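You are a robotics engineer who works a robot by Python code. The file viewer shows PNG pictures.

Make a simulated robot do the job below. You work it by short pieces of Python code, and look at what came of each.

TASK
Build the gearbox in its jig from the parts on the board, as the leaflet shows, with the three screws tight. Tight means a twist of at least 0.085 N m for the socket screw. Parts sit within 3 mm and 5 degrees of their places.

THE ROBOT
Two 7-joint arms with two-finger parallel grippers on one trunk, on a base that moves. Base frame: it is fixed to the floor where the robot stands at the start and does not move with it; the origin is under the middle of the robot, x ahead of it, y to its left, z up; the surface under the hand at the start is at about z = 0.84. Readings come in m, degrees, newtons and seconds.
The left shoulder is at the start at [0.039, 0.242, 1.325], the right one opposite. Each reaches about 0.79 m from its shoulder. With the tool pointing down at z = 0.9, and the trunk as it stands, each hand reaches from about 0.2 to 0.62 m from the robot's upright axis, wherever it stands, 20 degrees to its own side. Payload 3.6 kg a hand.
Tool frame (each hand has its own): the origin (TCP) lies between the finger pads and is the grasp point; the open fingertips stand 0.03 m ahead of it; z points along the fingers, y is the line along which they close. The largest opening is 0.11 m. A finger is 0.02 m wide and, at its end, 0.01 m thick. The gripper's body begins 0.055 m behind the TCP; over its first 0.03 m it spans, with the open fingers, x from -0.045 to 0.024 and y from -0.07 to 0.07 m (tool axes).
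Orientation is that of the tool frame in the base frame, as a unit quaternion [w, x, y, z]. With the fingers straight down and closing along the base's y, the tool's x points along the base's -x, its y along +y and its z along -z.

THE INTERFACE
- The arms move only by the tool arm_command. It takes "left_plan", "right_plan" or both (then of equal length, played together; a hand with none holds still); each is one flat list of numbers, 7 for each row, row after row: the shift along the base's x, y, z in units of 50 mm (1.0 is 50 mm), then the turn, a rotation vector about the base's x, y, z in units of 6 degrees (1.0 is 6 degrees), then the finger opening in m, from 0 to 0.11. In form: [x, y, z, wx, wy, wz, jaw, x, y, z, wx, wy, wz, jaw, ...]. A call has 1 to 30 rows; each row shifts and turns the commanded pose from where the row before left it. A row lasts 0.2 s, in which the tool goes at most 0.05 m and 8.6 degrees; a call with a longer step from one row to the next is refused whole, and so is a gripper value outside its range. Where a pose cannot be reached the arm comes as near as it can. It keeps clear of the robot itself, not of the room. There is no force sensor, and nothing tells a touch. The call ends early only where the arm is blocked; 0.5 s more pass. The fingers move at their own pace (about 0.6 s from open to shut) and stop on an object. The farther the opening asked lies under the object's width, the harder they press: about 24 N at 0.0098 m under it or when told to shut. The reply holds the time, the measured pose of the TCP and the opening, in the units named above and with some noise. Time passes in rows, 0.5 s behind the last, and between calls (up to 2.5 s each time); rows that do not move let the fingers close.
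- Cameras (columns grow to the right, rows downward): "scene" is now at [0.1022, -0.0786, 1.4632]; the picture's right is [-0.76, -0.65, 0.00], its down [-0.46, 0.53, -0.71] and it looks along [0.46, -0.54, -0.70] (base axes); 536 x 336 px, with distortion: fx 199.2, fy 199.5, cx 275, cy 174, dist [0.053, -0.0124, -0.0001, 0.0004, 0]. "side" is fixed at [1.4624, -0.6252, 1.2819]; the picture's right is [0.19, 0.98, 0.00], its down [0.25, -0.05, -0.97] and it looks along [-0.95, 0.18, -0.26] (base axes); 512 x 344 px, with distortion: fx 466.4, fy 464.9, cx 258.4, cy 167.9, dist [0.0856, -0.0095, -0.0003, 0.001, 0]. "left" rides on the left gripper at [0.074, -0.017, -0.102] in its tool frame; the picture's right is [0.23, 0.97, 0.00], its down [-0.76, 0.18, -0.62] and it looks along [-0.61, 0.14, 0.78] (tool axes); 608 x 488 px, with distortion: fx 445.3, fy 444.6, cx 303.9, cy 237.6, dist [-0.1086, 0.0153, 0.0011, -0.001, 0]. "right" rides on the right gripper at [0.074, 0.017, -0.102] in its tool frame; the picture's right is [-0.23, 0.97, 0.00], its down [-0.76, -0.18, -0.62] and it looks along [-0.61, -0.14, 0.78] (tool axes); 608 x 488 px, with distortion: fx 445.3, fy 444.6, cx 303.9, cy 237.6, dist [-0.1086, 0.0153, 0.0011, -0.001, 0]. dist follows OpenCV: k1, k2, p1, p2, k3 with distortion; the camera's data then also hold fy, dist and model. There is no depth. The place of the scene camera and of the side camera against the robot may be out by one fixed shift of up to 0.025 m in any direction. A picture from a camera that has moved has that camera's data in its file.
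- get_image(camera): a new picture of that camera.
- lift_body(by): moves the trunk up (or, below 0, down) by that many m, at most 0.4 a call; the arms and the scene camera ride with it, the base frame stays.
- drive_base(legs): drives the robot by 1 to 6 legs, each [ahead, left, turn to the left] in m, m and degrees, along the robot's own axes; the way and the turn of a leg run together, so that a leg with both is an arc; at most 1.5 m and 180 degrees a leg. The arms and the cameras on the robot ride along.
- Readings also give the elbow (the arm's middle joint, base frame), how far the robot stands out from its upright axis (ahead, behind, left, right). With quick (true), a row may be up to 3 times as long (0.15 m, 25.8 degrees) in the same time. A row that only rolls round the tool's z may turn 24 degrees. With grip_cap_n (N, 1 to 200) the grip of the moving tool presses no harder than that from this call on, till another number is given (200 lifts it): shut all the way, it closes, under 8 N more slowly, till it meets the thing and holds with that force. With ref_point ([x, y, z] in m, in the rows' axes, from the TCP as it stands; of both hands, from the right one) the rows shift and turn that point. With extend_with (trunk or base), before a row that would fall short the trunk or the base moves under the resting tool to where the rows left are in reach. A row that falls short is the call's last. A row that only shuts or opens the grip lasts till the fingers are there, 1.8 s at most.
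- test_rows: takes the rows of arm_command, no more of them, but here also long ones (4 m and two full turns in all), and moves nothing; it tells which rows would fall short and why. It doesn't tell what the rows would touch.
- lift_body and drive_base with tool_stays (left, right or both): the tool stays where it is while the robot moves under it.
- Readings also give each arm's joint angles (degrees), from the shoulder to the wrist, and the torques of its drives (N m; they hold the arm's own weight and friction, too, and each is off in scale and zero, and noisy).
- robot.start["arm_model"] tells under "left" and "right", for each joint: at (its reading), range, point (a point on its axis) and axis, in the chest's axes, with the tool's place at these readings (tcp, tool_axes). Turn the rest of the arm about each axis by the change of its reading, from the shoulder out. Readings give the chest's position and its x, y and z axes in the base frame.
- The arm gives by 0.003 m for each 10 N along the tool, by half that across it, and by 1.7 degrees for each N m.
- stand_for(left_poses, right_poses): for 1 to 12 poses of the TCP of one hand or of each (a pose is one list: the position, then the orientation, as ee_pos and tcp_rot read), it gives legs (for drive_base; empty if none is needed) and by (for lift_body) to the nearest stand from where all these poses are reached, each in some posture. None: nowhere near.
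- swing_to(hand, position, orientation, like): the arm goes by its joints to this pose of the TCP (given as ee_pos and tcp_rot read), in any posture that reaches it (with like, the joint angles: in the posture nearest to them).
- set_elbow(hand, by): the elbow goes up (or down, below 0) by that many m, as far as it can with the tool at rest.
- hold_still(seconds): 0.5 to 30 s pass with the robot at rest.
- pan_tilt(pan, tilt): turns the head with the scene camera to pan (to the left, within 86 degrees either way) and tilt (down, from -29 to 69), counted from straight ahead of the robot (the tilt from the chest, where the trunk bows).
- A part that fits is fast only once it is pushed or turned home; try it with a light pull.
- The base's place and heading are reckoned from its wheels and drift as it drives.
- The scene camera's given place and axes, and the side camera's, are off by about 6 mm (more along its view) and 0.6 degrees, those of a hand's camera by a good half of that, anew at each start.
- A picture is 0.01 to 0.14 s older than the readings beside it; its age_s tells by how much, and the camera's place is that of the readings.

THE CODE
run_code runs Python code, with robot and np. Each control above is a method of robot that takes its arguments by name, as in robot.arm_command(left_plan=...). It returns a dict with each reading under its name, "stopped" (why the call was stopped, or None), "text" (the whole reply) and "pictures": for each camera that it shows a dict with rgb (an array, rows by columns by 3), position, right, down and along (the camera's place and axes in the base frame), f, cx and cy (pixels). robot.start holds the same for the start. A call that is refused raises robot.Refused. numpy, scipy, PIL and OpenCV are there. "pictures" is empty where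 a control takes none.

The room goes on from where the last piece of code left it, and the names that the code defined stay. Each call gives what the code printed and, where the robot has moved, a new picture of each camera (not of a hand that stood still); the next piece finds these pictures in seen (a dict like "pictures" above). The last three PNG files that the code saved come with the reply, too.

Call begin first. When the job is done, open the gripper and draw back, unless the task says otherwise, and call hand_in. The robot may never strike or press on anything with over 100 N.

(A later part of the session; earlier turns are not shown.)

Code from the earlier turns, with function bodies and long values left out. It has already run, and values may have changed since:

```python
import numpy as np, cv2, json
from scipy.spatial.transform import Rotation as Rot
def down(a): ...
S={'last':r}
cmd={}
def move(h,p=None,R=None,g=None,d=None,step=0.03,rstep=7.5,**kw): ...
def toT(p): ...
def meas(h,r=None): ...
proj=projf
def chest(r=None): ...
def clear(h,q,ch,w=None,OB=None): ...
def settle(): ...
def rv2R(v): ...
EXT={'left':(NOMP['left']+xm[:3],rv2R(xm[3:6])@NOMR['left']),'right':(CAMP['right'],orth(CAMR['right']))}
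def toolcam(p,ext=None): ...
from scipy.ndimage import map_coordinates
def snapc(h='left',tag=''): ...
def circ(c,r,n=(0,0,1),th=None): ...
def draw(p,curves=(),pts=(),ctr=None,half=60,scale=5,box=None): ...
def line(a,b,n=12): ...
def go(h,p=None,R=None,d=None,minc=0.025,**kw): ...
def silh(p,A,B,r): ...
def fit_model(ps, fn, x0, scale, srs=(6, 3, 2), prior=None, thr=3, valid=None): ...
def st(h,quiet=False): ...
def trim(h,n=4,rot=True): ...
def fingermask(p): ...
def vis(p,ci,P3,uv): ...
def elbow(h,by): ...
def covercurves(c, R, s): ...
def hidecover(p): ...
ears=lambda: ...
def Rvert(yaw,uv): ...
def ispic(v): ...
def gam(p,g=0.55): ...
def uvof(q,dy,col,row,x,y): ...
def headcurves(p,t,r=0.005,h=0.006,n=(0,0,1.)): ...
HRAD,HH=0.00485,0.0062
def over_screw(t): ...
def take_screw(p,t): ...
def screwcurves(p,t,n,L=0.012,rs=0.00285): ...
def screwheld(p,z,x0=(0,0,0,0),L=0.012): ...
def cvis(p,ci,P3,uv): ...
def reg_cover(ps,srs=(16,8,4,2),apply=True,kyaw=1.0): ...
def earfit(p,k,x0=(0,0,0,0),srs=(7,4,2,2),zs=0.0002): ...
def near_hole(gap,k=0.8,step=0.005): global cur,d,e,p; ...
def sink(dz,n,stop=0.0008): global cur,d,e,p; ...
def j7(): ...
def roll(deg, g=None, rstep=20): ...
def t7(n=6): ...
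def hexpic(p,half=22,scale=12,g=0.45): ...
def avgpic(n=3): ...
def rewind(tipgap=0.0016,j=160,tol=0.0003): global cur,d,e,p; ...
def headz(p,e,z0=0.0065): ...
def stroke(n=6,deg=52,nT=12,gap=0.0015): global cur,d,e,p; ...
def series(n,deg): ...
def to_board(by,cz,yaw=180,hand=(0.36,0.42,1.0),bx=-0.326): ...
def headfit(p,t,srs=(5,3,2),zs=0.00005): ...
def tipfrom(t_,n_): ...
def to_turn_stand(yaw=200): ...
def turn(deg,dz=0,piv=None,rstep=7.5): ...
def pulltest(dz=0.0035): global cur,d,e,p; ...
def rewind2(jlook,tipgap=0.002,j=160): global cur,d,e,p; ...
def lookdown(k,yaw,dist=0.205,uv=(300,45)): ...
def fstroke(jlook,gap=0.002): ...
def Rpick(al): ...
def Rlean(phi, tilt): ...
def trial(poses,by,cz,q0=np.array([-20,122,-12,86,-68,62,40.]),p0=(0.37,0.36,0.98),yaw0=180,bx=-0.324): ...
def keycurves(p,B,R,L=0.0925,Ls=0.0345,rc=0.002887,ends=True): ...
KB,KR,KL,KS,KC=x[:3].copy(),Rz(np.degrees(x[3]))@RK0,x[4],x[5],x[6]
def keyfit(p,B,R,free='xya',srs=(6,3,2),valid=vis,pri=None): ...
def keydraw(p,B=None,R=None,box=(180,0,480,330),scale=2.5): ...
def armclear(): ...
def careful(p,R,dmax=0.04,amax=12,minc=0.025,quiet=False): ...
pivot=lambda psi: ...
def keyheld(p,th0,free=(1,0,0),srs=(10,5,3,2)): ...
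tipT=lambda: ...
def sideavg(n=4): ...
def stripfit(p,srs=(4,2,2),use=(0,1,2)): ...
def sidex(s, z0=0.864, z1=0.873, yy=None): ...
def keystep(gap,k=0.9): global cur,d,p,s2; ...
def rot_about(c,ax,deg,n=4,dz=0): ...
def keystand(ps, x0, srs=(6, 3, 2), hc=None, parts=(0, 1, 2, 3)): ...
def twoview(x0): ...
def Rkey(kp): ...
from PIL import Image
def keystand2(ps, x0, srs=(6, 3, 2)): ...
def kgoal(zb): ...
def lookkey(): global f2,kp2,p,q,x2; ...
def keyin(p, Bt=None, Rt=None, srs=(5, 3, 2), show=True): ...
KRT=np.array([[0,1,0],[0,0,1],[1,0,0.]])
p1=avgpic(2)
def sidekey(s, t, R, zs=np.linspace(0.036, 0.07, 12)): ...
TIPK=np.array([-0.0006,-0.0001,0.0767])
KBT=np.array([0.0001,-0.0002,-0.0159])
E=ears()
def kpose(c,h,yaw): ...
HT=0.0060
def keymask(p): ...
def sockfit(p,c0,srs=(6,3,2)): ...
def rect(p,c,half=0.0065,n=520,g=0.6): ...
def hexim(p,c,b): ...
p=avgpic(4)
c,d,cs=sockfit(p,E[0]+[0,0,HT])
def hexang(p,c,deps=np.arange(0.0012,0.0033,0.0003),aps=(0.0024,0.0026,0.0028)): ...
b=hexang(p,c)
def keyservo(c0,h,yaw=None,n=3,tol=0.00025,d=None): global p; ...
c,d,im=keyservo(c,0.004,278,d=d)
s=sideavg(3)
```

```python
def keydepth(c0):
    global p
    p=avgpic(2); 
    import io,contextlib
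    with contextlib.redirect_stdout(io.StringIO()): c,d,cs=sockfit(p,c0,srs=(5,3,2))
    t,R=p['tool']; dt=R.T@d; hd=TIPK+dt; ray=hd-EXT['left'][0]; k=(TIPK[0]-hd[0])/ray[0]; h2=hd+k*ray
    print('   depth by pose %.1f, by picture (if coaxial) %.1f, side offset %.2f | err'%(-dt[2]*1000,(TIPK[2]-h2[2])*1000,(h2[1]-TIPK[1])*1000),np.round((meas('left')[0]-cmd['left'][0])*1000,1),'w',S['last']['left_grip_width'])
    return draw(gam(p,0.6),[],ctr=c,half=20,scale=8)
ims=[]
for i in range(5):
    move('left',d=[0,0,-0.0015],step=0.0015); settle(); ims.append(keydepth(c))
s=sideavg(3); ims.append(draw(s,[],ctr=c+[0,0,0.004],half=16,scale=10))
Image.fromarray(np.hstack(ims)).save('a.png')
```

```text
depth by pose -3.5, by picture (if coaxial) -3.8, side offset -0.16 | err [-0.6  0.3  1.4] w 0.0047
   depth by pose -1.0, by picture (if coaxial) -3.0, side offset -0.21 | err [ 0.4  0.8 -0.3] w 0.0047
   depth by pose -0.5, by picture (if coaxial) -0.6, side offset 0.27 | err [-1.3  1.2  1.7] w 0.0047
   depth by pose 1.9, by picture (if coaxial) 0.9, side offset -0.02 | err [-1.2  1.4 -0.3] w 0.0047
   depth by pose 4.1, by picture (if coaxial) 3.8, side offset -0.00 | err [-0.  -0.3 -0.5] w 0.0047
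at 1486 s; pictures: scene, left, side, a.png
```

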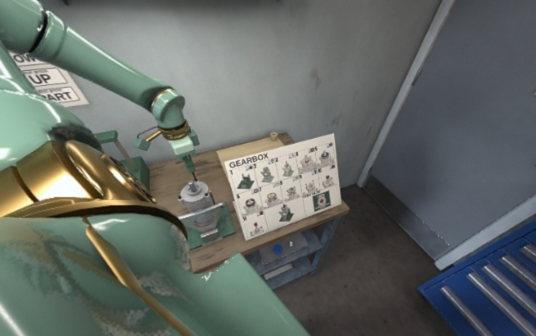

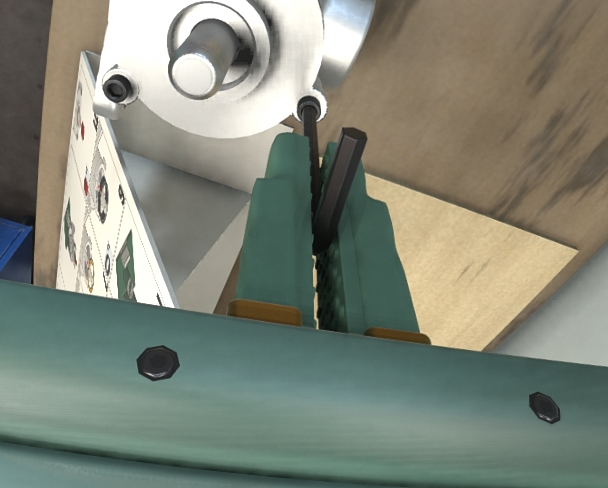

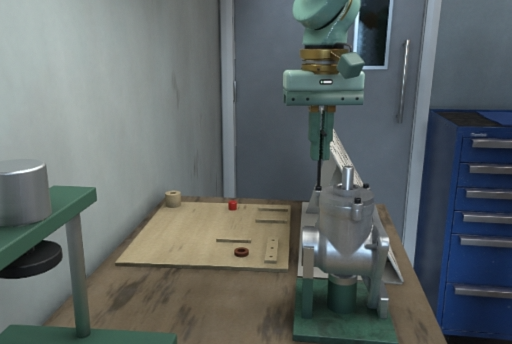

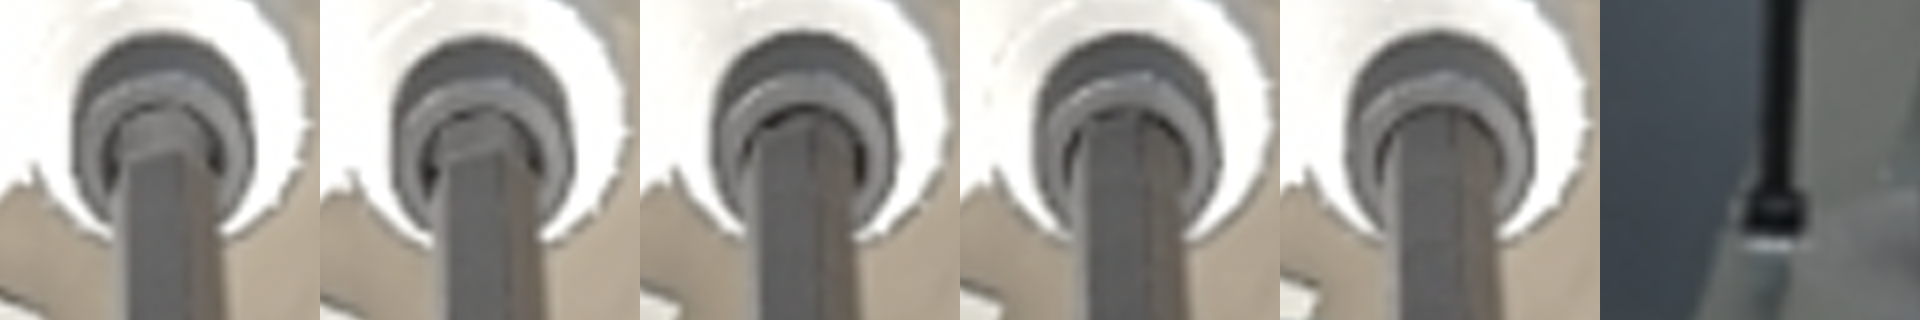

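```python
def yawm(): Rm=meas('left')[1]; return (np.degrees(np.arctan2(Rm[1,0],Rm[0,0]))+180)%360
def endpx(p,ref=None):
    # shift (px) of the short arm's end face against a reference picture
    g=lambda p:np.sqrt(p['rgb'].astype(np.float32).mean(2))
    m=g(ref)[124:175,334:372]; im=g(p)[104:195,304:412]; r=cv2.matchTemplate(im,m,cv2.TM_CCOEFF_NORMED); j,i=np.unravel_index(r.argmax(),r.shape)
    sp=lambda a,b,c:0.5*(a-c)/(a-2*b+c-1e-9)
    try: return np.round([i-30+sp(*r[j,i-1:i+2]),j-20+sp(*r[j-1:j+2,i]),r.max()],2)
    except Exception: return np.array([i-30,j-20,r.max()])
REF=avgpic(2); b0=t7(24); print('baseline %.3f +- %.3f'%(b0.mean(),b0.std()/np.sqrt(len(b0)))); TB=b0.mean()
def wind(step,n,nr=6,stop=0.17,dz=0):
    for i in range(n):
        turn(step,dz,piv=cmd['left'][1]@TIPK); T=t7(nr+1)[1:]; pp=snapc(); tq=TB-T.mean(); e=endpx(pp,REF)
        print('j7 %.1f twist %.3f w %.4f end'%(j7(),tq,S['last']['left_grip_width']),e,'err',np.round((meas('left')[0]-cmd['left'][0])*1000,1))
        if tq>stop or S['last']['left_grip_width']>0.0058: return True
    return False
print(wind(5,6)); im=keydepth(c); Image.fromarray(im).save('a.png')
```

```text
baseline 0.060 +- 0.008
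j7 144.3 twist -0.013 w 0.0047 end [-0.16 -0.11  0.92] err [ 0.3  0.1 -0.6]
j7 140.6 twist 0.017 w 0.0047 end [-0.27 -0.13  0.92] err [-0.3  2.5  0.1]
j7 135.6 twist -0.010 w 0.0047 end [-0.28 -0.26  0.93] err [-0.1  2.4 -0.1]
j7 130.2 twist 0.022 w 0.0047 end [-0.35 -0.22  0.92] err [0.1 2.3 0.2]
j7 125.4 twist -0.003 w 0.0047 end [-0.2  -0.15  0.89] err [-1.5  0.8  0.3]
j7 120.1 twist 0.028 w 0.0047 end [-0.25  0.12  0.83] err [-1.2  0.8  0.4]
False
   depth by pose 3.4, by picture (if coaxial) 3.2, side offset -0.18 | err [-1.2  0.8  0.4] w 0.0047
at 1520 s; pictures: scene, left, side, a.png
```

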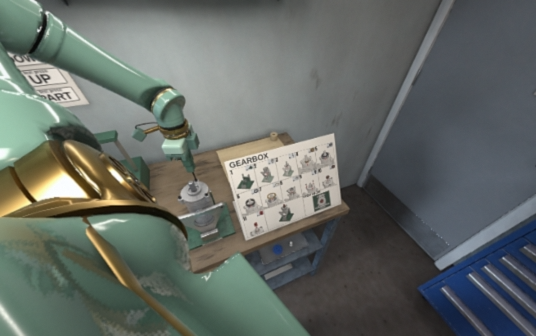

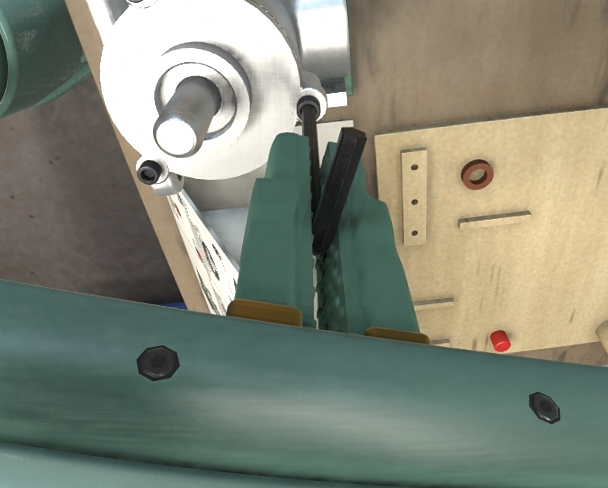

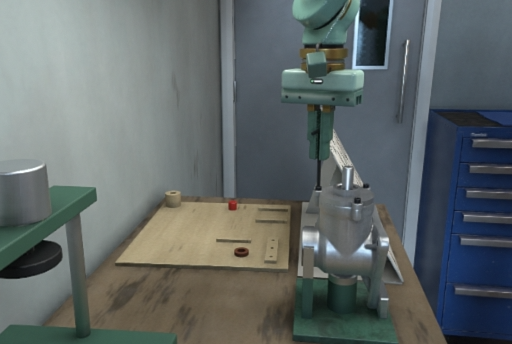

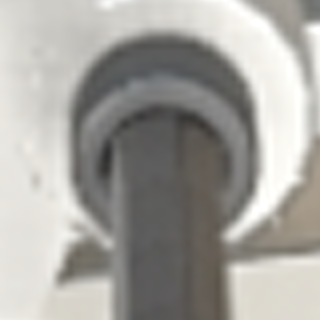

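```python
print(wind(7.5,12,nr=5,stop=0.12)); im=keydepth(c); st('left'); print(armclear()); Image.fromarray(im).save('a.png')
```

```text
j7 112.1 twist -0.032 w 0.0047 end [-0.44 -0.13  0.9 ] err [-0.3  1.   0.4]
j7 105.5 twist 0.038 w 0.0047 end [-0.46 -0.17  0.9 ] err [0.1 0.2 0.1]
j7 97.8 twist -0.004 w 0.0047 end [-0.49 -0.14  0.9 ] err [0.2 0.2 0.3]
j7 91.1 twist -0.034 w 0.0047 end [-0.56  0.23  0.89] err [-0.2 -0.1  0.2]
j7 82.7 twist 0.020 w 0.0047 end [-0.72  0.22  0.89] err [ 0.2  0.6 -0. ]
j7 75.2 twist -0.020 w 0.0047 end [-0.82  0.13  0.89] err [ 0.3  0.4 -0.1]
j7 67.7 twist 0.012 w 0.0047 end [-1.34 -0.18  0.87] err [ 0.3  0.3 -0.2]
j7 60.4 twist 0.024 w 0.0047 end [-1.92 -0.04  0.87] err [ 0.4  0.2 -0.2]
j7 52.9 twist 0.040 w 0.0047 end [-2.71 -0.01  0.87] err [ 0.8  1.1 -0.3]
j7 46.1 twist 0.076 w 0.0047 end [-2.84 -0.03  0.84] err [ 0.3  1.2 -0.3]
j7 38.5 twist 0.062 w 0.0047 end [-4.26 -0.35  0.8 ] err [-0.7  1.4 -0. ]
j7 30.4 twist 0.056 w 0.0047 end [-5.68 -0.27  0.78] err [-0.5  1.4 -0. ]
False
   depth by pose 3.9, by picture (if coaxial) 2.8, side offset -0.38 | err [-0.5  1.4 -0. ] w 0.0047
left p [0.1723 0.5221 1.1273] err mm [-0.5  1.4 -0. ] rot [ 0.16 -0.01  0.01] w 0.0047 J [15.0, 117.2, -57.9, 110.3, -86.1, 51.0, 30.4] t 1557.3
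0.03380612312470908
at 1557 s; pictures: scene, left, side, a.png
```

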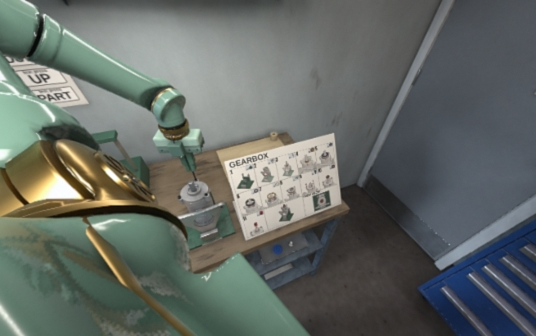

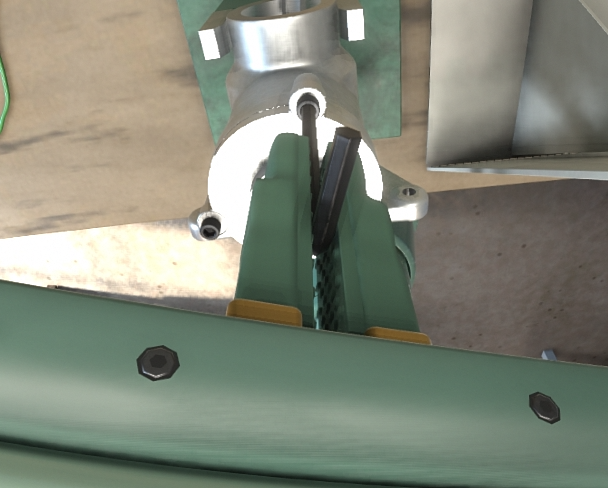

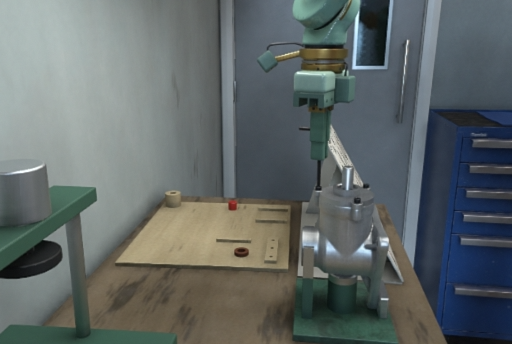

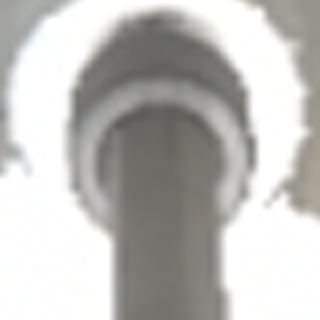

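```python
print(wind(7.5,6,nr=12,stop=0.15)); im=keydepth(c); st('left'); print(armclear()); Image.fromarray(im).save('a.png')
```

```text
j7 23.7 twist 0.057 w 0.0046 end [-6.1  -0.54  0.82] err [ 0.7 -0.7  0.3]
j7 15.6 twist 0.079 w 0.0045 end [-6.86 -0.91  0.82] err [ 0.7 -0.3  0.2]
j7 8.1 twist 0.134 w 0.0048 end [-8.3  -1.23  0.77] err [ 0.8 -0.4  0.2]
j7 0.6 twist 0.143 w 0.0049 end [-9.55 -1.54  0.72] err [ 0.8 -0.4  0.1]
j7 -6.5 twist 0.145 w 0.0050 end [-11.78  -2.62   0.68] err [-0.8 -0.6 -0.3]
j7 -14.5 twist 0.145 w 0.0052 end [-17.04  -4.69   0.62] err [-0.8 -0.7 -0.2]
False
   depth by pose 3.5, by picture (if coaxial) 5.4, side offset -1.17 | err [-0.8 -0.7 -0.2] w 0.0052
left p [0.1721 0.5195 1.1271] err mm [-0.8 -0.7 -0.2] rot [0.15 0.29 0.23] w 0.0052 J [15.4, 116.9, -57.9, 110.2, -86.4, 51.6, -14.5] t 1597.9
0.0281743464780781
at 1598 s; pictures: scene, left, side, a.png
```

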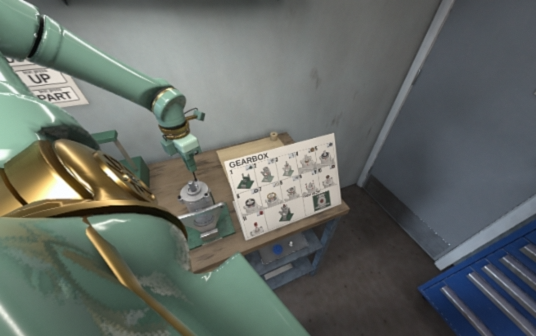

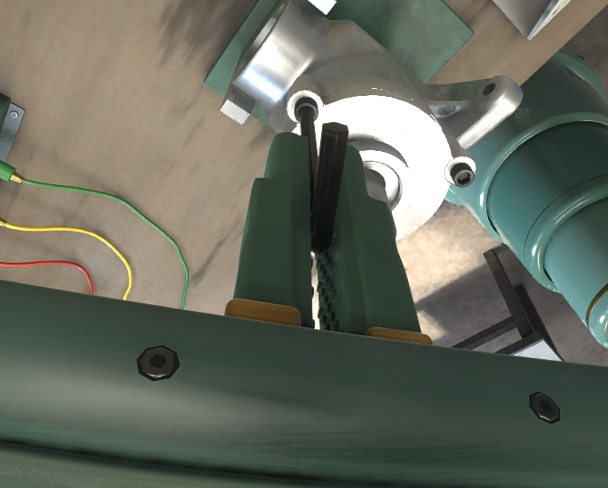

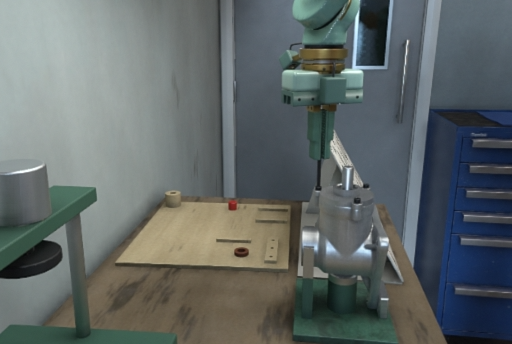

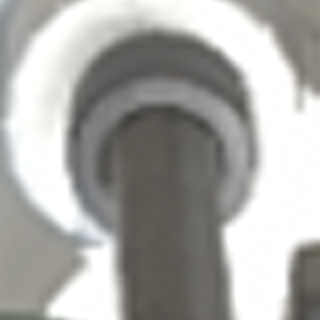

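```python
T1=t7(40); print('loaded %.3f (first half %.3f, second %.3f) w'%(TB-T1.mean(),TB-T1[:20].mean(),TB-T1[20:].mean()),S['last']['left_grip_width'],endpx(snapc(),REF))
wind(-3,4,nr=10,stop=9)
im=keydepth(c); Image.fromarray(im).save('a.png')
```

```text
loaded 0.136 (first half 0.151, second 0.121) w 0.0047 [-7.96 -4.07  0.75]
j7 -11.1 twist 0.003 w 0.0045 end [-2.88 -3.52  0.82] err [-0.2 -0.8 -0.1]
j7 -8.6 twist -0.009 w 0.0045 end [-2.24 -3.35  0.83] err [ 0.9 -1.  -1.5]
j7 -5.6 twist 0.009 w 0.0045 end [-1.93 -3.23  0.83] err [ 0.9 -0.5 -1.2]
j7 -2.2 twist -0.002 w 0.0045 end [-1.72 -3.27  0.83] err [ 0.2 -0.1 -0.5]
   depth by pose 4.3, by picture (if coaxial) 6.0, side offset -0.62 | err [ 0.2 -0.1 -0.5] w 0.0045
at 1640 s; pictures: scene, left, side, a.png
```

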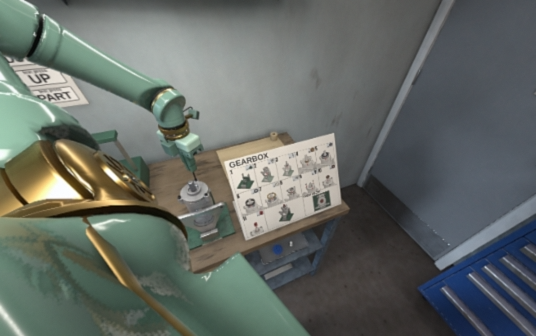

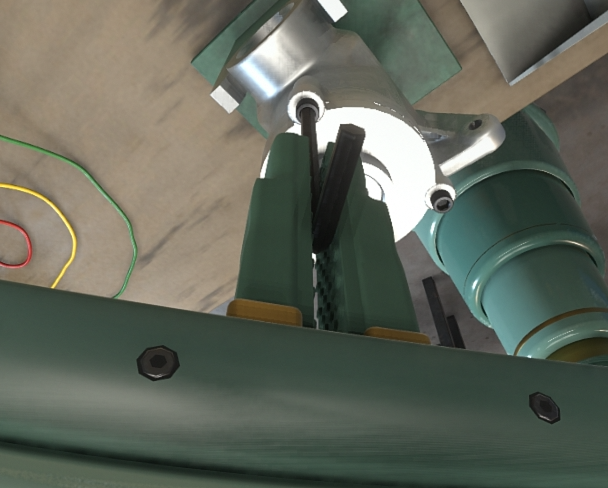

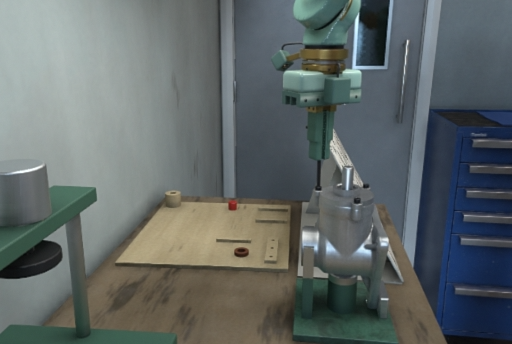

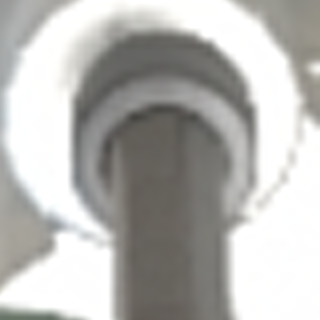

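```python
wind(3,5,nr=12,stop=0.135)
im=keydepth(c); Image.fromarray(im).save('a.png')
```

```text
j7 -4.8 twist -0.004 w 0.0045 end [-1.39 -3.27  0.83] err [ 0.3 -0.3  0.2]
j7 -8.4 twist 0.002 w 0.0045 end [-1.13 -2.97  0.85] err [ 1.9 -0.3  0.7]
j7 -10.8 twist 0.036 w 0.0045 end [-1.39 -3.19  0.84] err [ 1.4 -0.2  0.8]
j7 -15.0 twist 0.089 w 0.0045 end [-5.41 -3.32  0.79] err [1.8 0.1 0.8]
j7 -17.8 twist 0.115 w 0.0049 end [-8.68 -4.02  0.72] err [ 1.5 -0.1  0.8]
   depth by pose 2.5, by picture (if coaxial) 4.6, side offset -0.79 | err [ 1.5 -0.1  0.8] w 0.0049
at 1674 s; pictures: scene, left, side, a.png
```

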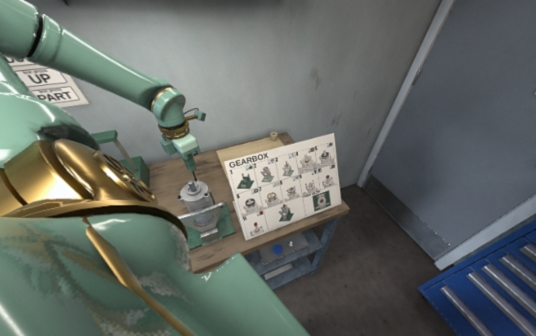

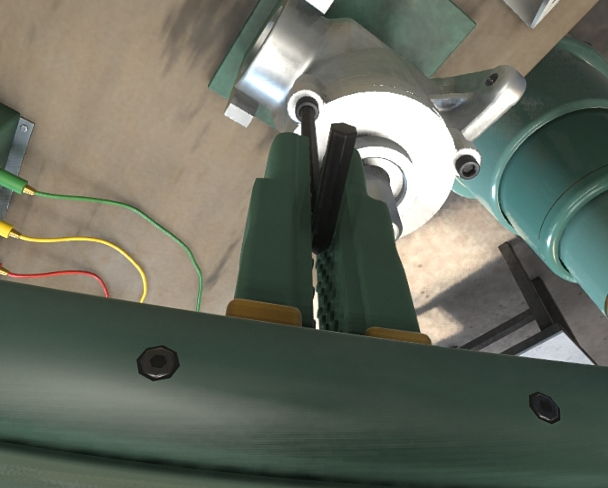

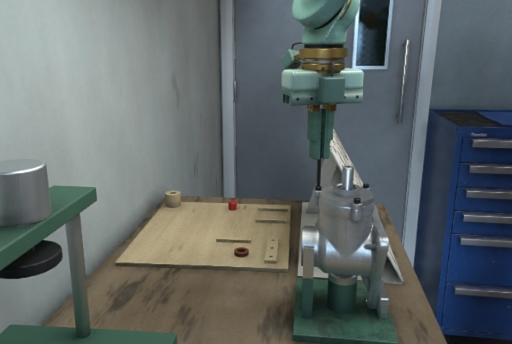

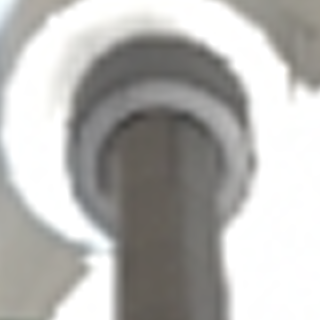

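```python
wind(3,1,nr=20,stop=0.135)
turn(-11,0,piv=cmd['left'][1]@TIPK); settle(); print(j7(),TB-t7(8).mean())
move('left',d=[0,0,0.008],step=0.002); settle(); keydepth(c); print(endpx(snapc(),REF))
move('left',d=[0,0,0.014],step=0.005); settle(); st('left')
p=avgpic(4); c,d,cs=sockfit(p,c); b=hexang(p,c); print('yaw',yawm(),yawm()%60)
def keyin2(p):
    # key in the pads: only x, z and the tilt about y are free
    global KBT,KRT,TIPK
    c=toolcam(gam(p,0.7)); c['fm']=fingermask(p)
    def f(q,y):
        B_=KBT+y[:3]; R_=rv2R(y[3:])@KRT; cs=keycurves(q,B_,R_,KL,KS,KC); u,v,w=R_.T
        hexa=[B_+v*KS+KC*(np.cos(t)*u+np.sin(t)*w) for t in np.radians(np.arange(0,361,60))]
        ht=[B_+u*KL+KC*(np.cos(t)*v+np.sin(t)*w) for t in np.radians([-120,-60,0,60])]
        L=lambda H,i:(line(H[i]*0.8+H[i+1]*0.2,H[i]*0.2+H[i+1]*0.8,4),0)
        return cs[:4]+[L(ht,1),L(ht,2)]+[L(hexa,i) for i in range(6)]
    def val(q,ci,P3,uv):
        if ci in(0,1,4,5): return vis(q,ci,P3,uv)&(P3[:,2]>0.045)
        return P3[:,0]>0.014
    y=fit_model([c],f,np.zeros(6),[.001]*3+[.02]*3,srs=(5,3,2),prior=[.002,.00003,.0005,.002,.05,.02],valid=val)
    B_=KBT+y[:3]; R_=rv2R(y[3:])@KRT; print('bend',np.round(B_*1000,2),'tip',np.round((B_+R_[:,0]*KL)*1000,2),'rot',np.round(np.degrees(Rot.from_matrix(R_@np.array([[0,0,1],[1,0,0],[0,1,0.]])).as_rotvec()),2))
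    return B_,R_,draw(c,[a for a,_ in f(c,y)],box=(285,90,385,190),scale=5.2)
b0_,r0_,A0=keyin2(p1); b_,r_,A=keyin2(p)
Image.fromarray(np.hstack([draw(gam(p,0.6),cs,ctr=c,half=20,scale=13),hexim(p,c,b),A])).save('a.png')
```

```text
j7 -20.4 twist 0.118 w 0.0047 end [-7.   -4.52  0.75] err [0.3 1.  0.5]
-9.6 0.0050000000000000044
   depth by pose -4.4, by picture (if coaxial) -3.8, side offset 0.01 | err [ 0.5  0.7 -0.3] w 0.0047
[-2.08 -3.25  0.84]
left p [0.1737 0.5199 1.149 ] err mm [ 0.9 -0.3 -0.3] rot [-0.08  0.22  0.06] w 0.0047 J [17.5, 119.7, -57.4, 111.2, -84.7, 54.1, -12.0] t 1693.0
fit med 0.06 inl 65/65
head [ 172.98  521.97 1054.2 ] r 4.74 head - tip [ -0.08   1.33 -18.08]
hexagon corner at [33.013  13.5     0.0024  0.003 ]
yaw 118.06310033363798 58.063100333637976
fit med 0.12 inl 63/78
bend [  0.11  -0.21 -15.36] tip [ 1.13 -0.62 77.25] rot [0.26 0.63 0.15]
fit med 0.28 inl 69/76
bend [  1.11  -0.2  -17.14] tip [-1.42 -0.34 75.44] rot [ 0.1  -1.57 -1.64]
at 1693 s; pictures: scene, left, side, a.png
```

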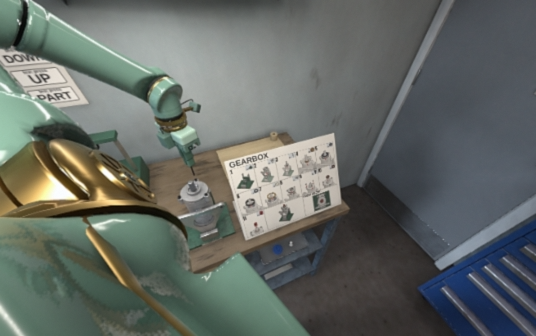

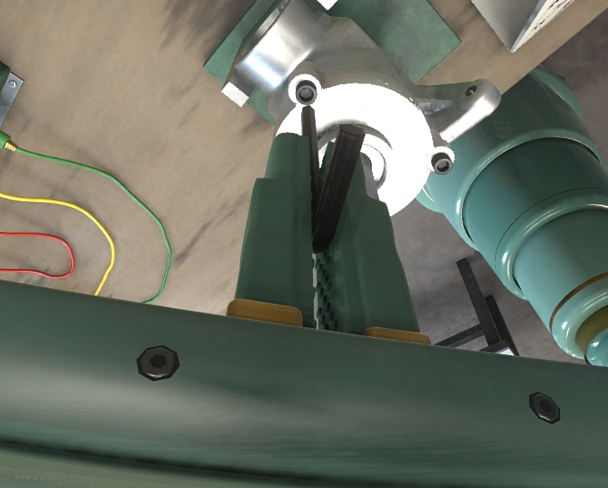

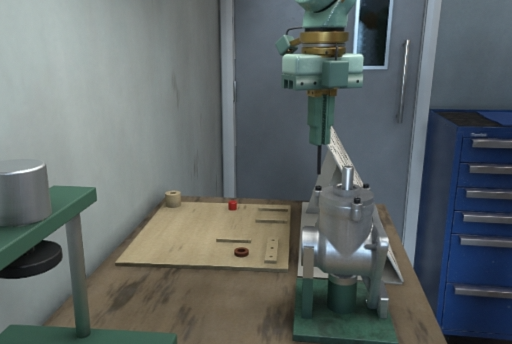

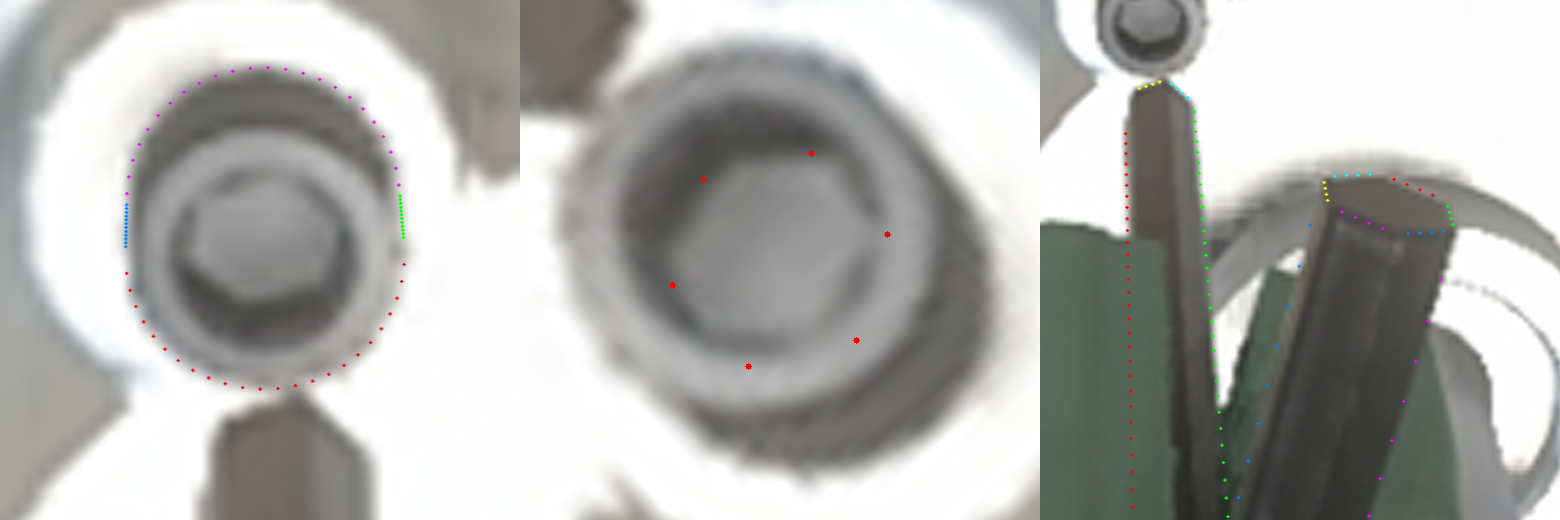

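```python
def tipfit(p,apply=True):
    global TIPK
    c=toolcam(gam(p,0.7)); fm=fingermask(p); ez=np.array([0,0,1.])
    def f(q,y):
        t=TIPK+[y[0],y[1],0]; H=[t+KC*np.array([np.cos(a),np.sin(a),0]) for a in np.radians([-120,-60,0,60])]
        L=lambda i:(line(H[i]*0.85+H[i+1]*0.15,H[i]*0.15+H[i+1]*0.85,6),0)
        return [L(1),L(2),(line(H[3]-ez*0.001,H[3]-ez*0.012,10),0),(line(H[0]-ez*0.001,H[0]-ez*0.012,10),0)]
    y=fit_model([c],f,np.zeros(2),[.001]*2,srs=(4,2,2),prior=[.003,.003]); im=draw(c,[a for a,_ in f(c,y)],ctr=TIPK,half=20,scale=13); t=TIPK+[y[0],y[1],0]; print('tip',np.round(t*1000,2))
    if apply: TIPK=t
    return im
im0=reg_cover([p],apply=False,srs=(6,3,2))
go('left',d=[0,0,0.03]); 
careful(kpose(E[0]+[0,0,HT],0.052,0)[0],down(200),amax=45,quiet=True)
p=avgpic(3); im1=tipfit(p)
careful(*kpose(E[1]+[0,0,HT],0.052,260),dmax=0.04,amax=30)
Image.fromarray(np.hstack([im0[:520],im1])).save('a.png')
```

```text
fit med 0.17 inl 72/84
cover shift [ 1.15 -0.05  0.26] yaw -0.01
   [ 15 126 -55 112 -76  54  64] elbow [0.04 0.7  1.56] clear 0.069
fit med 0.12 inl 34/34
tip [-1.85 -0.19 76.7 ]
   [ 16 130 -60 117 -74  49  85] elbow [0.03 0.7  1.58] clear 0.060
   [ 16 133 -64 122 -73  44 105] elbow [0.01 0.7  1.59] clear 0.060
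   [ 15 137 -68 126 -70  38 124] elbow [0.   0.7  1.61] clear 0.069
at 1700 s; pictures: scene, left, side, a.png
```

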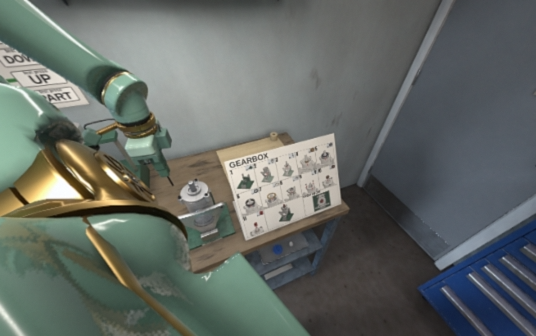

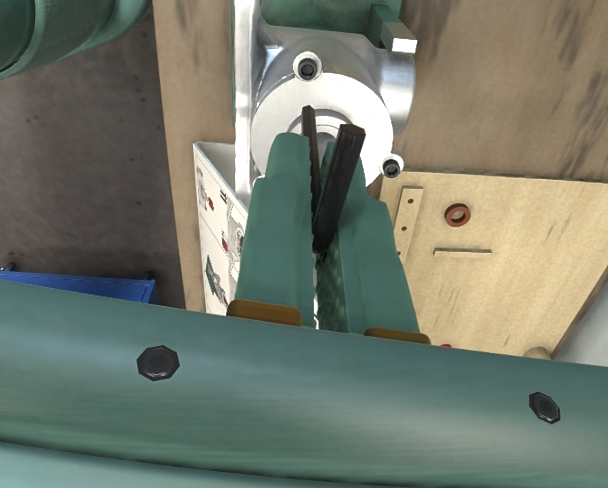

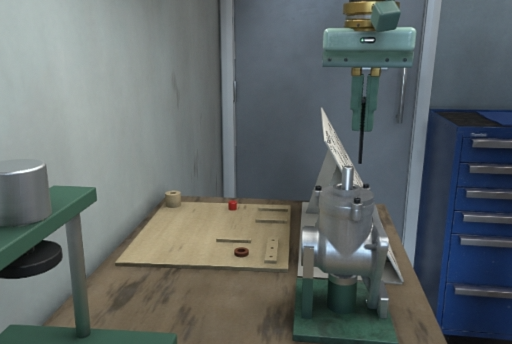

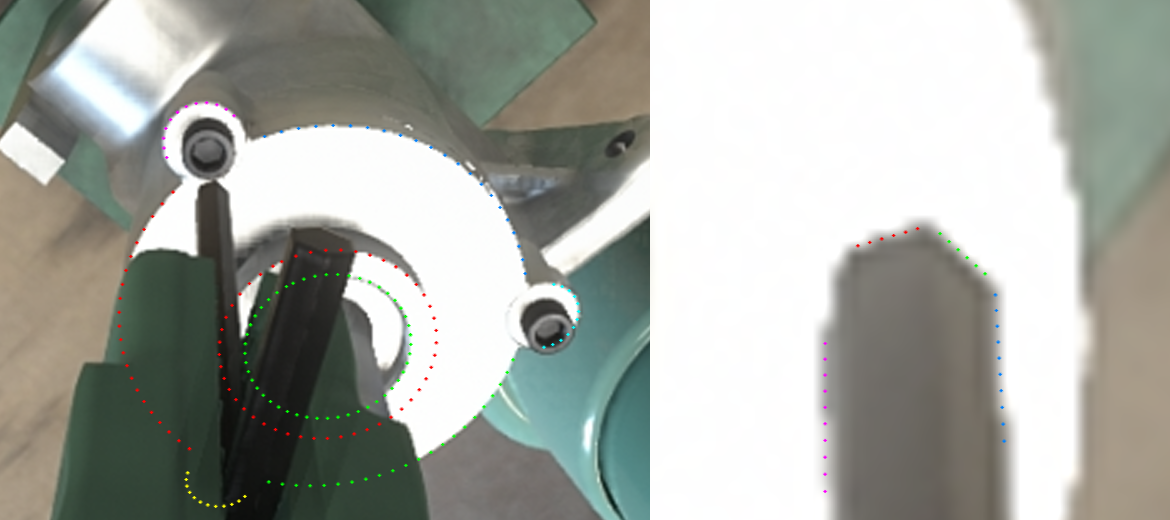

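```python
go('left',*kpose(E[1]+[0,0,HT],0.023,280),step=0.01); settle(); st('left'); elbow('left',1.55-toT(S['last']['left_elbow'])[2]); print(armclear())
q0=np.array(S['last']['left_joint angles']); print([round(float(clear('left',np.r_[q0[:6],a],chest())),3) for a in range(170,-171,-34)])
p=avgpic(4); c,d,cs=sockfit(p,E[1]+[0,0,HT]); b=hexang(p,c); im=reg_cover([p],apply=False,srs=(6,3,2))
Image.fromarray(np.hstack([draw(gam(p,0.6),cs,ctr=c,half=20,scale=13),hexim(p,c,b),rect(p,c)])).save('a.png')
```

```text
left p [0.1187 0.5814 1.1533] err mm [-0.4  1.5 -0.6] rot [-0.02  0.11 -0.08] w 0.0047 J [9.1, 133.9, -68.1, 125.5, -70.1, 30.3, 148.6] t 1702.0
None [0.0135 0.7559 1.5511] []
left p [0.1182 0.5824 1.153 ] err mm [-1.   2.5 -0.9] rot [-0.02  0.11 -0.08] w 0.0047 J [33.1, 128.7, -76.3, 125.4, -91.9, 50.1, 153.5] t 1703.1
0.050063951137322815
[0.049, 0.048, 0.045, 0.044, 0.045, 0.048, 0.049, 0.046, 0.044, 0.044, 0.047]
fit med 0.05 inl 67/67
head [ 119.22  578.96 1054.2 ] r 4.82 head - tip [  0.88  -1.84 -22.26]
hexagon corner at [40.5347 25.5     0.0024  0.003 ]
fit med 0.16 inl 46/55
cover shift [-0.12  1.26  0.53] yaw 2.88
at 1703 s; pictures: scene, left, side, a.png
```

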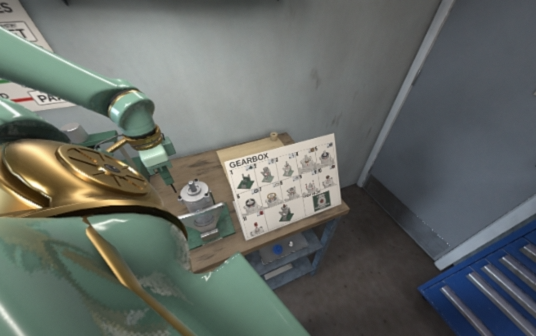

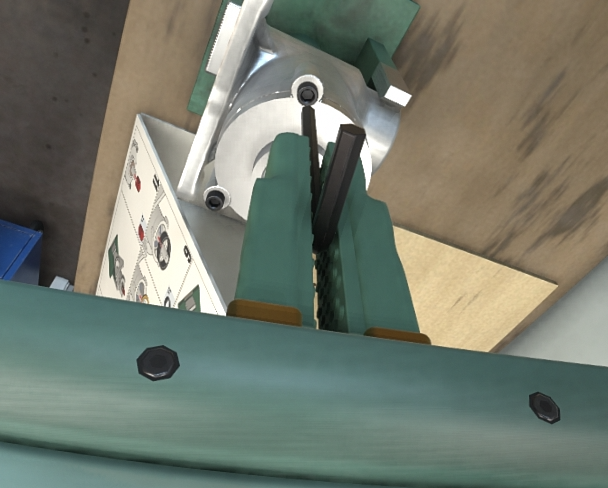

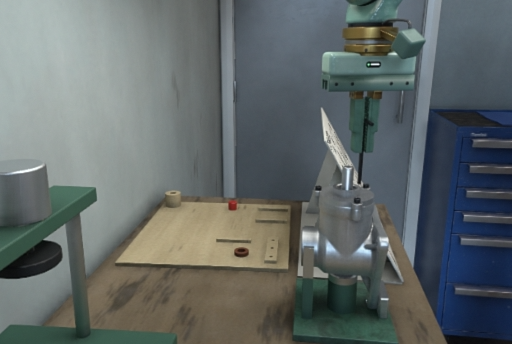

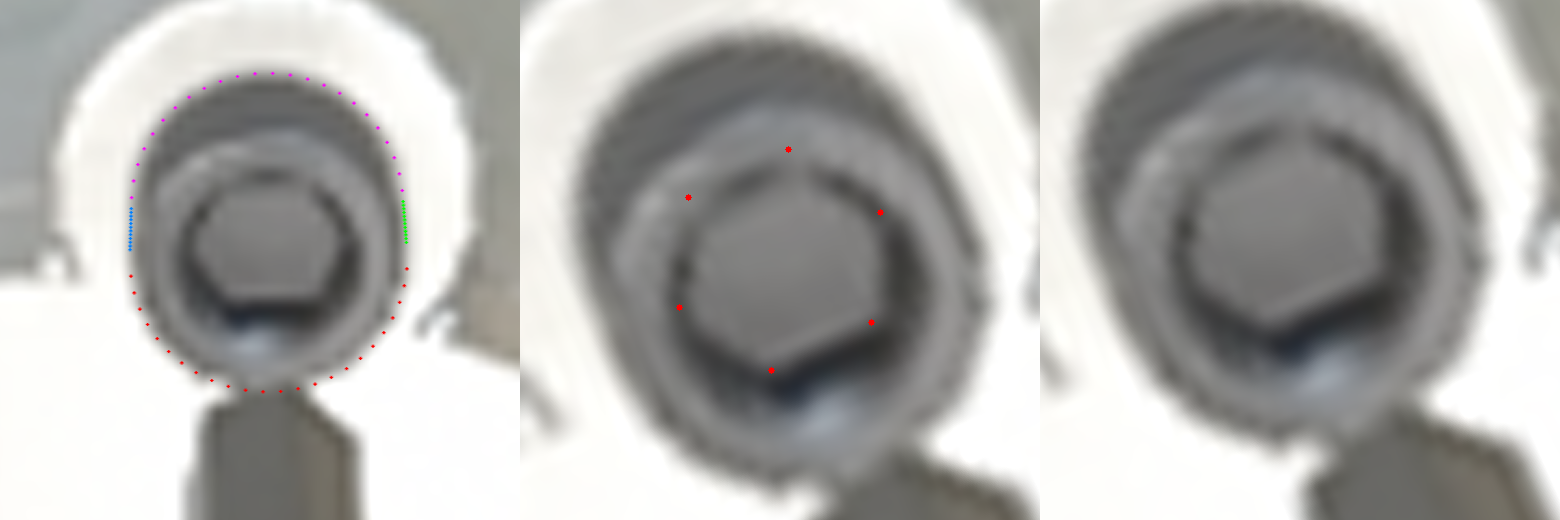

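```python
def insert(c,d,yaw,n=5):
    global REF
    c,d,im=keyservo(c,0.004,yaw,d=d,n=4); REF=avgpic(2); ims=[cv2.resize(im,(320,320))]; tot=-d[2]+0.0037
    for i in range(n):
        move('left',d=[0,0,-tot/n],step=0.0015); settle(); ims.append(keydepth(c))
        if (meas('left')[0]-cmd['left'][0])[2]>0.0028: print('blocked?'); break
    print(endpx(snapc(),REF)); Image.fromarray(np.hstack(ims)).save('a.png'); return c
c=insert(c,d,266)
```

```text
fit med 0.05 inl 60/60
head [ 119.89  578.8  1054.2 ] r 4.83 head - tip [ 0.59  0.85 -3.98]
fit med 0.07 inl 60/60
head [ 119.69  577.81 1054.2 ] r 4.89 head - tip [-1.09 -0.4  -5.68]
fit med 0.08 inl 61/61
head [ 119.88  578.5  1054.2 ] r 4.85 head - tip [ 0.16  0.59 -2.61]
fit med 0.05 inl 60/60
head [ 120.02  578.3  1054.2 ] r 4.82 head - tip [ 0.38 -0.21 -3.27]
fit med 0.09 inl 61/61
head [ 120.26  578.35 1054.2 ] r 4.83 head - tip [ 0.3  -0.18 -4.34]
   depth by pose -3.4, by picture (if coaxial) -3.9, side offset 0.19 | err [ 0.1  0.4 -0.1] w 0.0047
   depth by pose -3.1, by picture (if coaxial) -3.9, side offset 0.14 | err [0.1 0.3 1.2] w 0.0047
   depth by pose -1.0, by picture (if coaxial) -0.8, side offset 0.21 | err [0.2 0.6 0.2] w 0.0047
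   depth by pose 1.4, by picture (if coaxial) 0.2, side offset 0.06 | err [ 0.7  0.7 -0.9] w 0.0047
   depth by pose 3.1, by picture (if coaxial) 2.2, side offset -0.05 | err [-0.1  0.8 -0.1] w 0.0047
[0.07 0.44 0.97]
at 1714 s; pictures: scene, left, side, a.png
```

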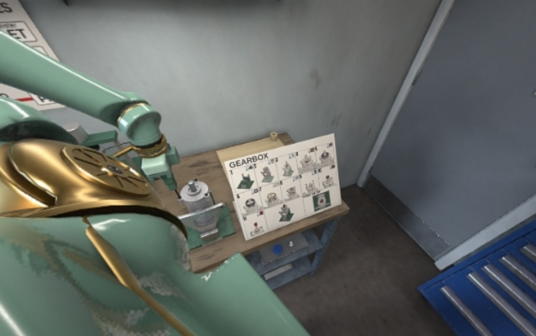

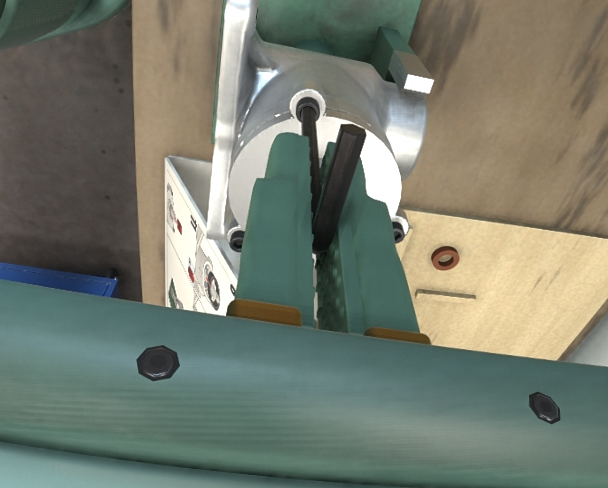

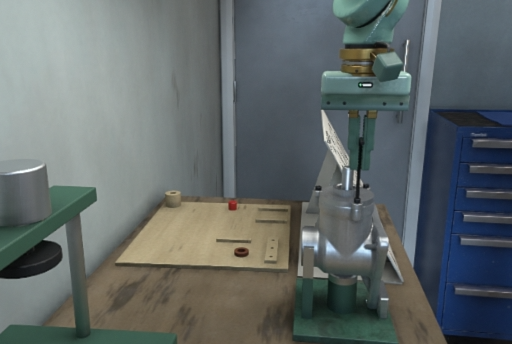

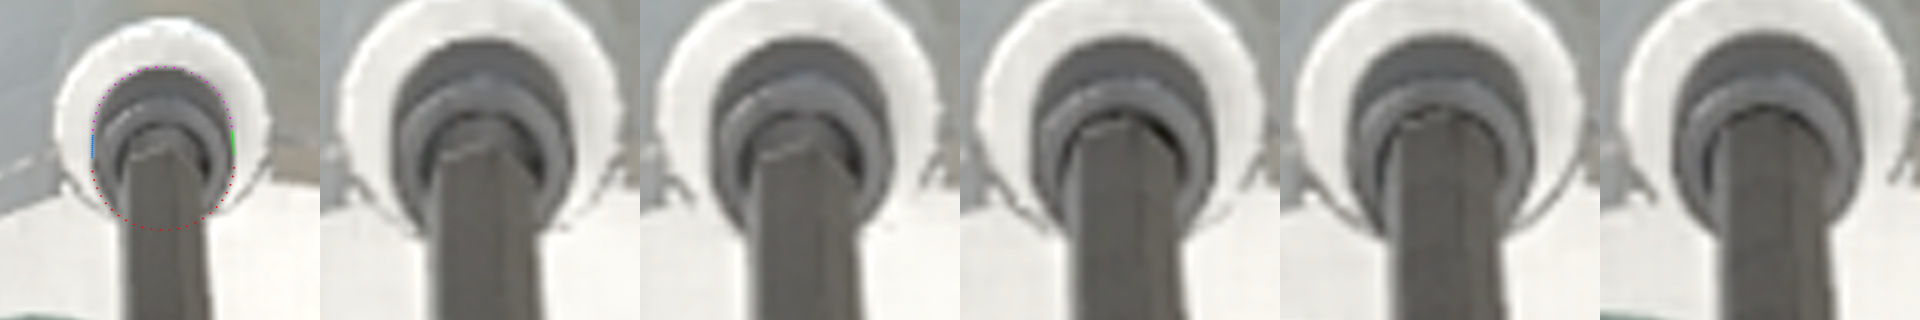

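```python
move('left',d=[0,0,-0.001],step=0.001); settle(); keydepth(c); REF=avgpic(2)
def wind(step,n,nr=6,stop=0.17,dz=0,px=99):
    for i in range(n):
        if j7()-step<-166: print('end of joint 7'); return False
        turn(step,dz,piv=cmd['left'][1]@TIPK); T=t7(nr+1)[1:]; pp=snapc(); tq=TB-T.mean(); e=endpx(pp,REF)
        print('j7 %.1f twist %.3f w %.4f end'%(j7(),tq,S['last']['left_grip_width']),e,'err',np.round((meas('left')[0]-cmd['left'][0])*1000,1),'clear %.3f'%armclear())
        if tq>stop or S['last']['left_grip_width']>0.0052 or -e[0]>px: return True
    return False
print(wind(15,14,nr=4,stop=0.085,dz=0.00004,px=2.5)); im=keydepth(c); Image.fromarray(im).save('a.png')
```

```text
depth by pose 3.6, by picture (if coaxial) 3.1, side offset -0.02 | err [0.2 1.2 0.4] w 0.0047
j7 128.9 twist 0.000 w 0.0047 end [0.01 0.59 0.9 ] err [0.3 1.8 0.4] clear 0.032
j7 113.8 twist 0.007 w 0.0047 end [0.13 0.87 0.88] err [0.7 2.2 0.4] clear 0.031
j7 99.5 twist 0.025 w 0.0047 end [0.15 1.42 0.89] err [-0.4  1.9  0.8] clear 0.029
j7 85.0 twist -0.020 w 0.0047 end [0.15 0.84 0.91] err [0.4 1.3 1.1] clear 0.027
j7 69.6 twist 0.018 w 0.0047 end [0.2  1.03 0.96] err [0.7 0.9 1.1] clear 0.026
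j7 55.1 twist 0.005 w 0.0047 end [0.12 1.12 0.95] err [ 0.4  0.7 -0. ] clear 0.026
j7 39.6 twist 0.000 w 0.0047 end [0.26 0.3  0.69] err [1.3 1.6 0. ] clear 0.026
j7 24.9 twist 0.033 w 0.0047 end [0.01 2.61 0.69] err [-0.3  0.8  1.2] clear 0.027
j7 10.7 twist -0.037 w 0.0047 end [0.33 4.   0.86] err [-0.6  1.6  1. ] clear 0.029
j7 -5.2 twist -0.007 w 0.0047 end [0.03 3.38 0.89] err [-0.4  1.8  1.1] clear 0.031
j7 -19.2 twist -0.022 w 0.0047 end [-0.75  5.73  0.87] err [-0.3  2.7 -0.2] clear 0.032
j7 -34.9 twist -0.013 w 0.0047 end [0.14 1.47 0.86] err [-0.4  3.  -0.1] clear 0.030
j7 -50.2 twist 0.008 w 0.0047 end [0.3  1.05 0.93] err [-0.5  2.9  0.1] clear 0.028
j7 -64.3 twist 0.028 w 0.0047 end [0.36 1.08 0.92] err [-2.9  2.2  0.1] clear 0.026
False
   depth by pose 3.9, by picture (if coaxial) 3.8, side offset 0.40 | err [-2.9  2.2  0.1] w 0.0047
at 1755 s; pictures: scene, left, side, a.png
```

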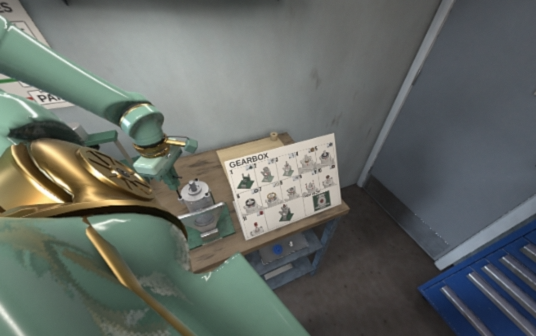

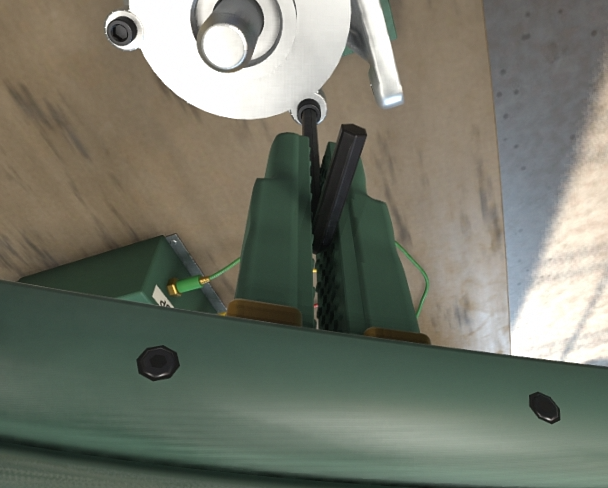

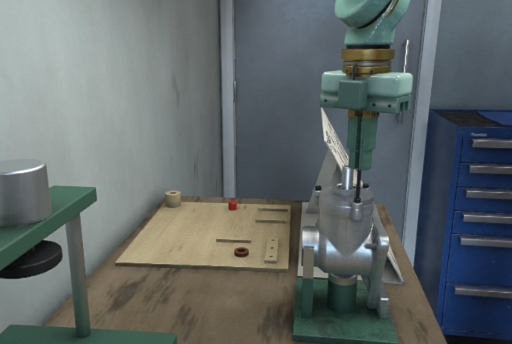

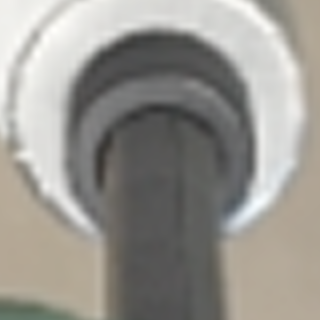

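```python
def extract(c,back=6):
    global p
    turn(-back,0,piv=cmd['left'][1]@TIPK); settle()
    move('left',d=[0,0,0.007],step=0.002); settle(); keydepth(c)
    move('left',d=[0,0,0.020],step=0.005); settle(); st('left'); p=avgpic(3); return tipfit(p)
im1=extract(c); y0=yawm(); print('yaw',y0)
roll(180); settle(); p=avgpic(4); im2=tipfit(p); c,d,cs=sockfit(p,c); b=hexang(p,c); print(yawm(),yawm()%60,armclear(),toT(S['last']['left_elbow']))
Image.fromarray(np.hstack([im1,im2,hexim(p,c,b)])).save('a.png')
```

```text
depth by pose -3.0, by picture (if coaxial) -0.2, side offset 2.03 | err [-0.3  3.1  0.6] w 0.0047
left p [0.1206 0.5737 1.1542] err mm [0.7 1.4 0.7] rot [-0.02 -0.11  0.19] w 0.0047 J [26.1, 129.2, -72.1, 125.0, -87.3, 45.7, -63.7] t 1759.4
fit med 0.07 inl 34/34
tip [-2.01 -0.08 76.7 ]
yaw 62.188659160285724
fit med 0.10 inl 34/34
tip [-1.99 -0.11 76.7 ]
fit med 0.11 inl 75/75
head [ 118.32  578.83 1054.2 ] r 4.85 head - tip [ -0.16   6.17 -22.79]
hexagon corner at [33.4898  3.      0.0024  0.0027]
242.0810268843586 2.0810268843586073 0.03940474788385372 [0.0227 0.7243 1.5731]
at 1762 s; pictures: scene, left, side, a.png
```

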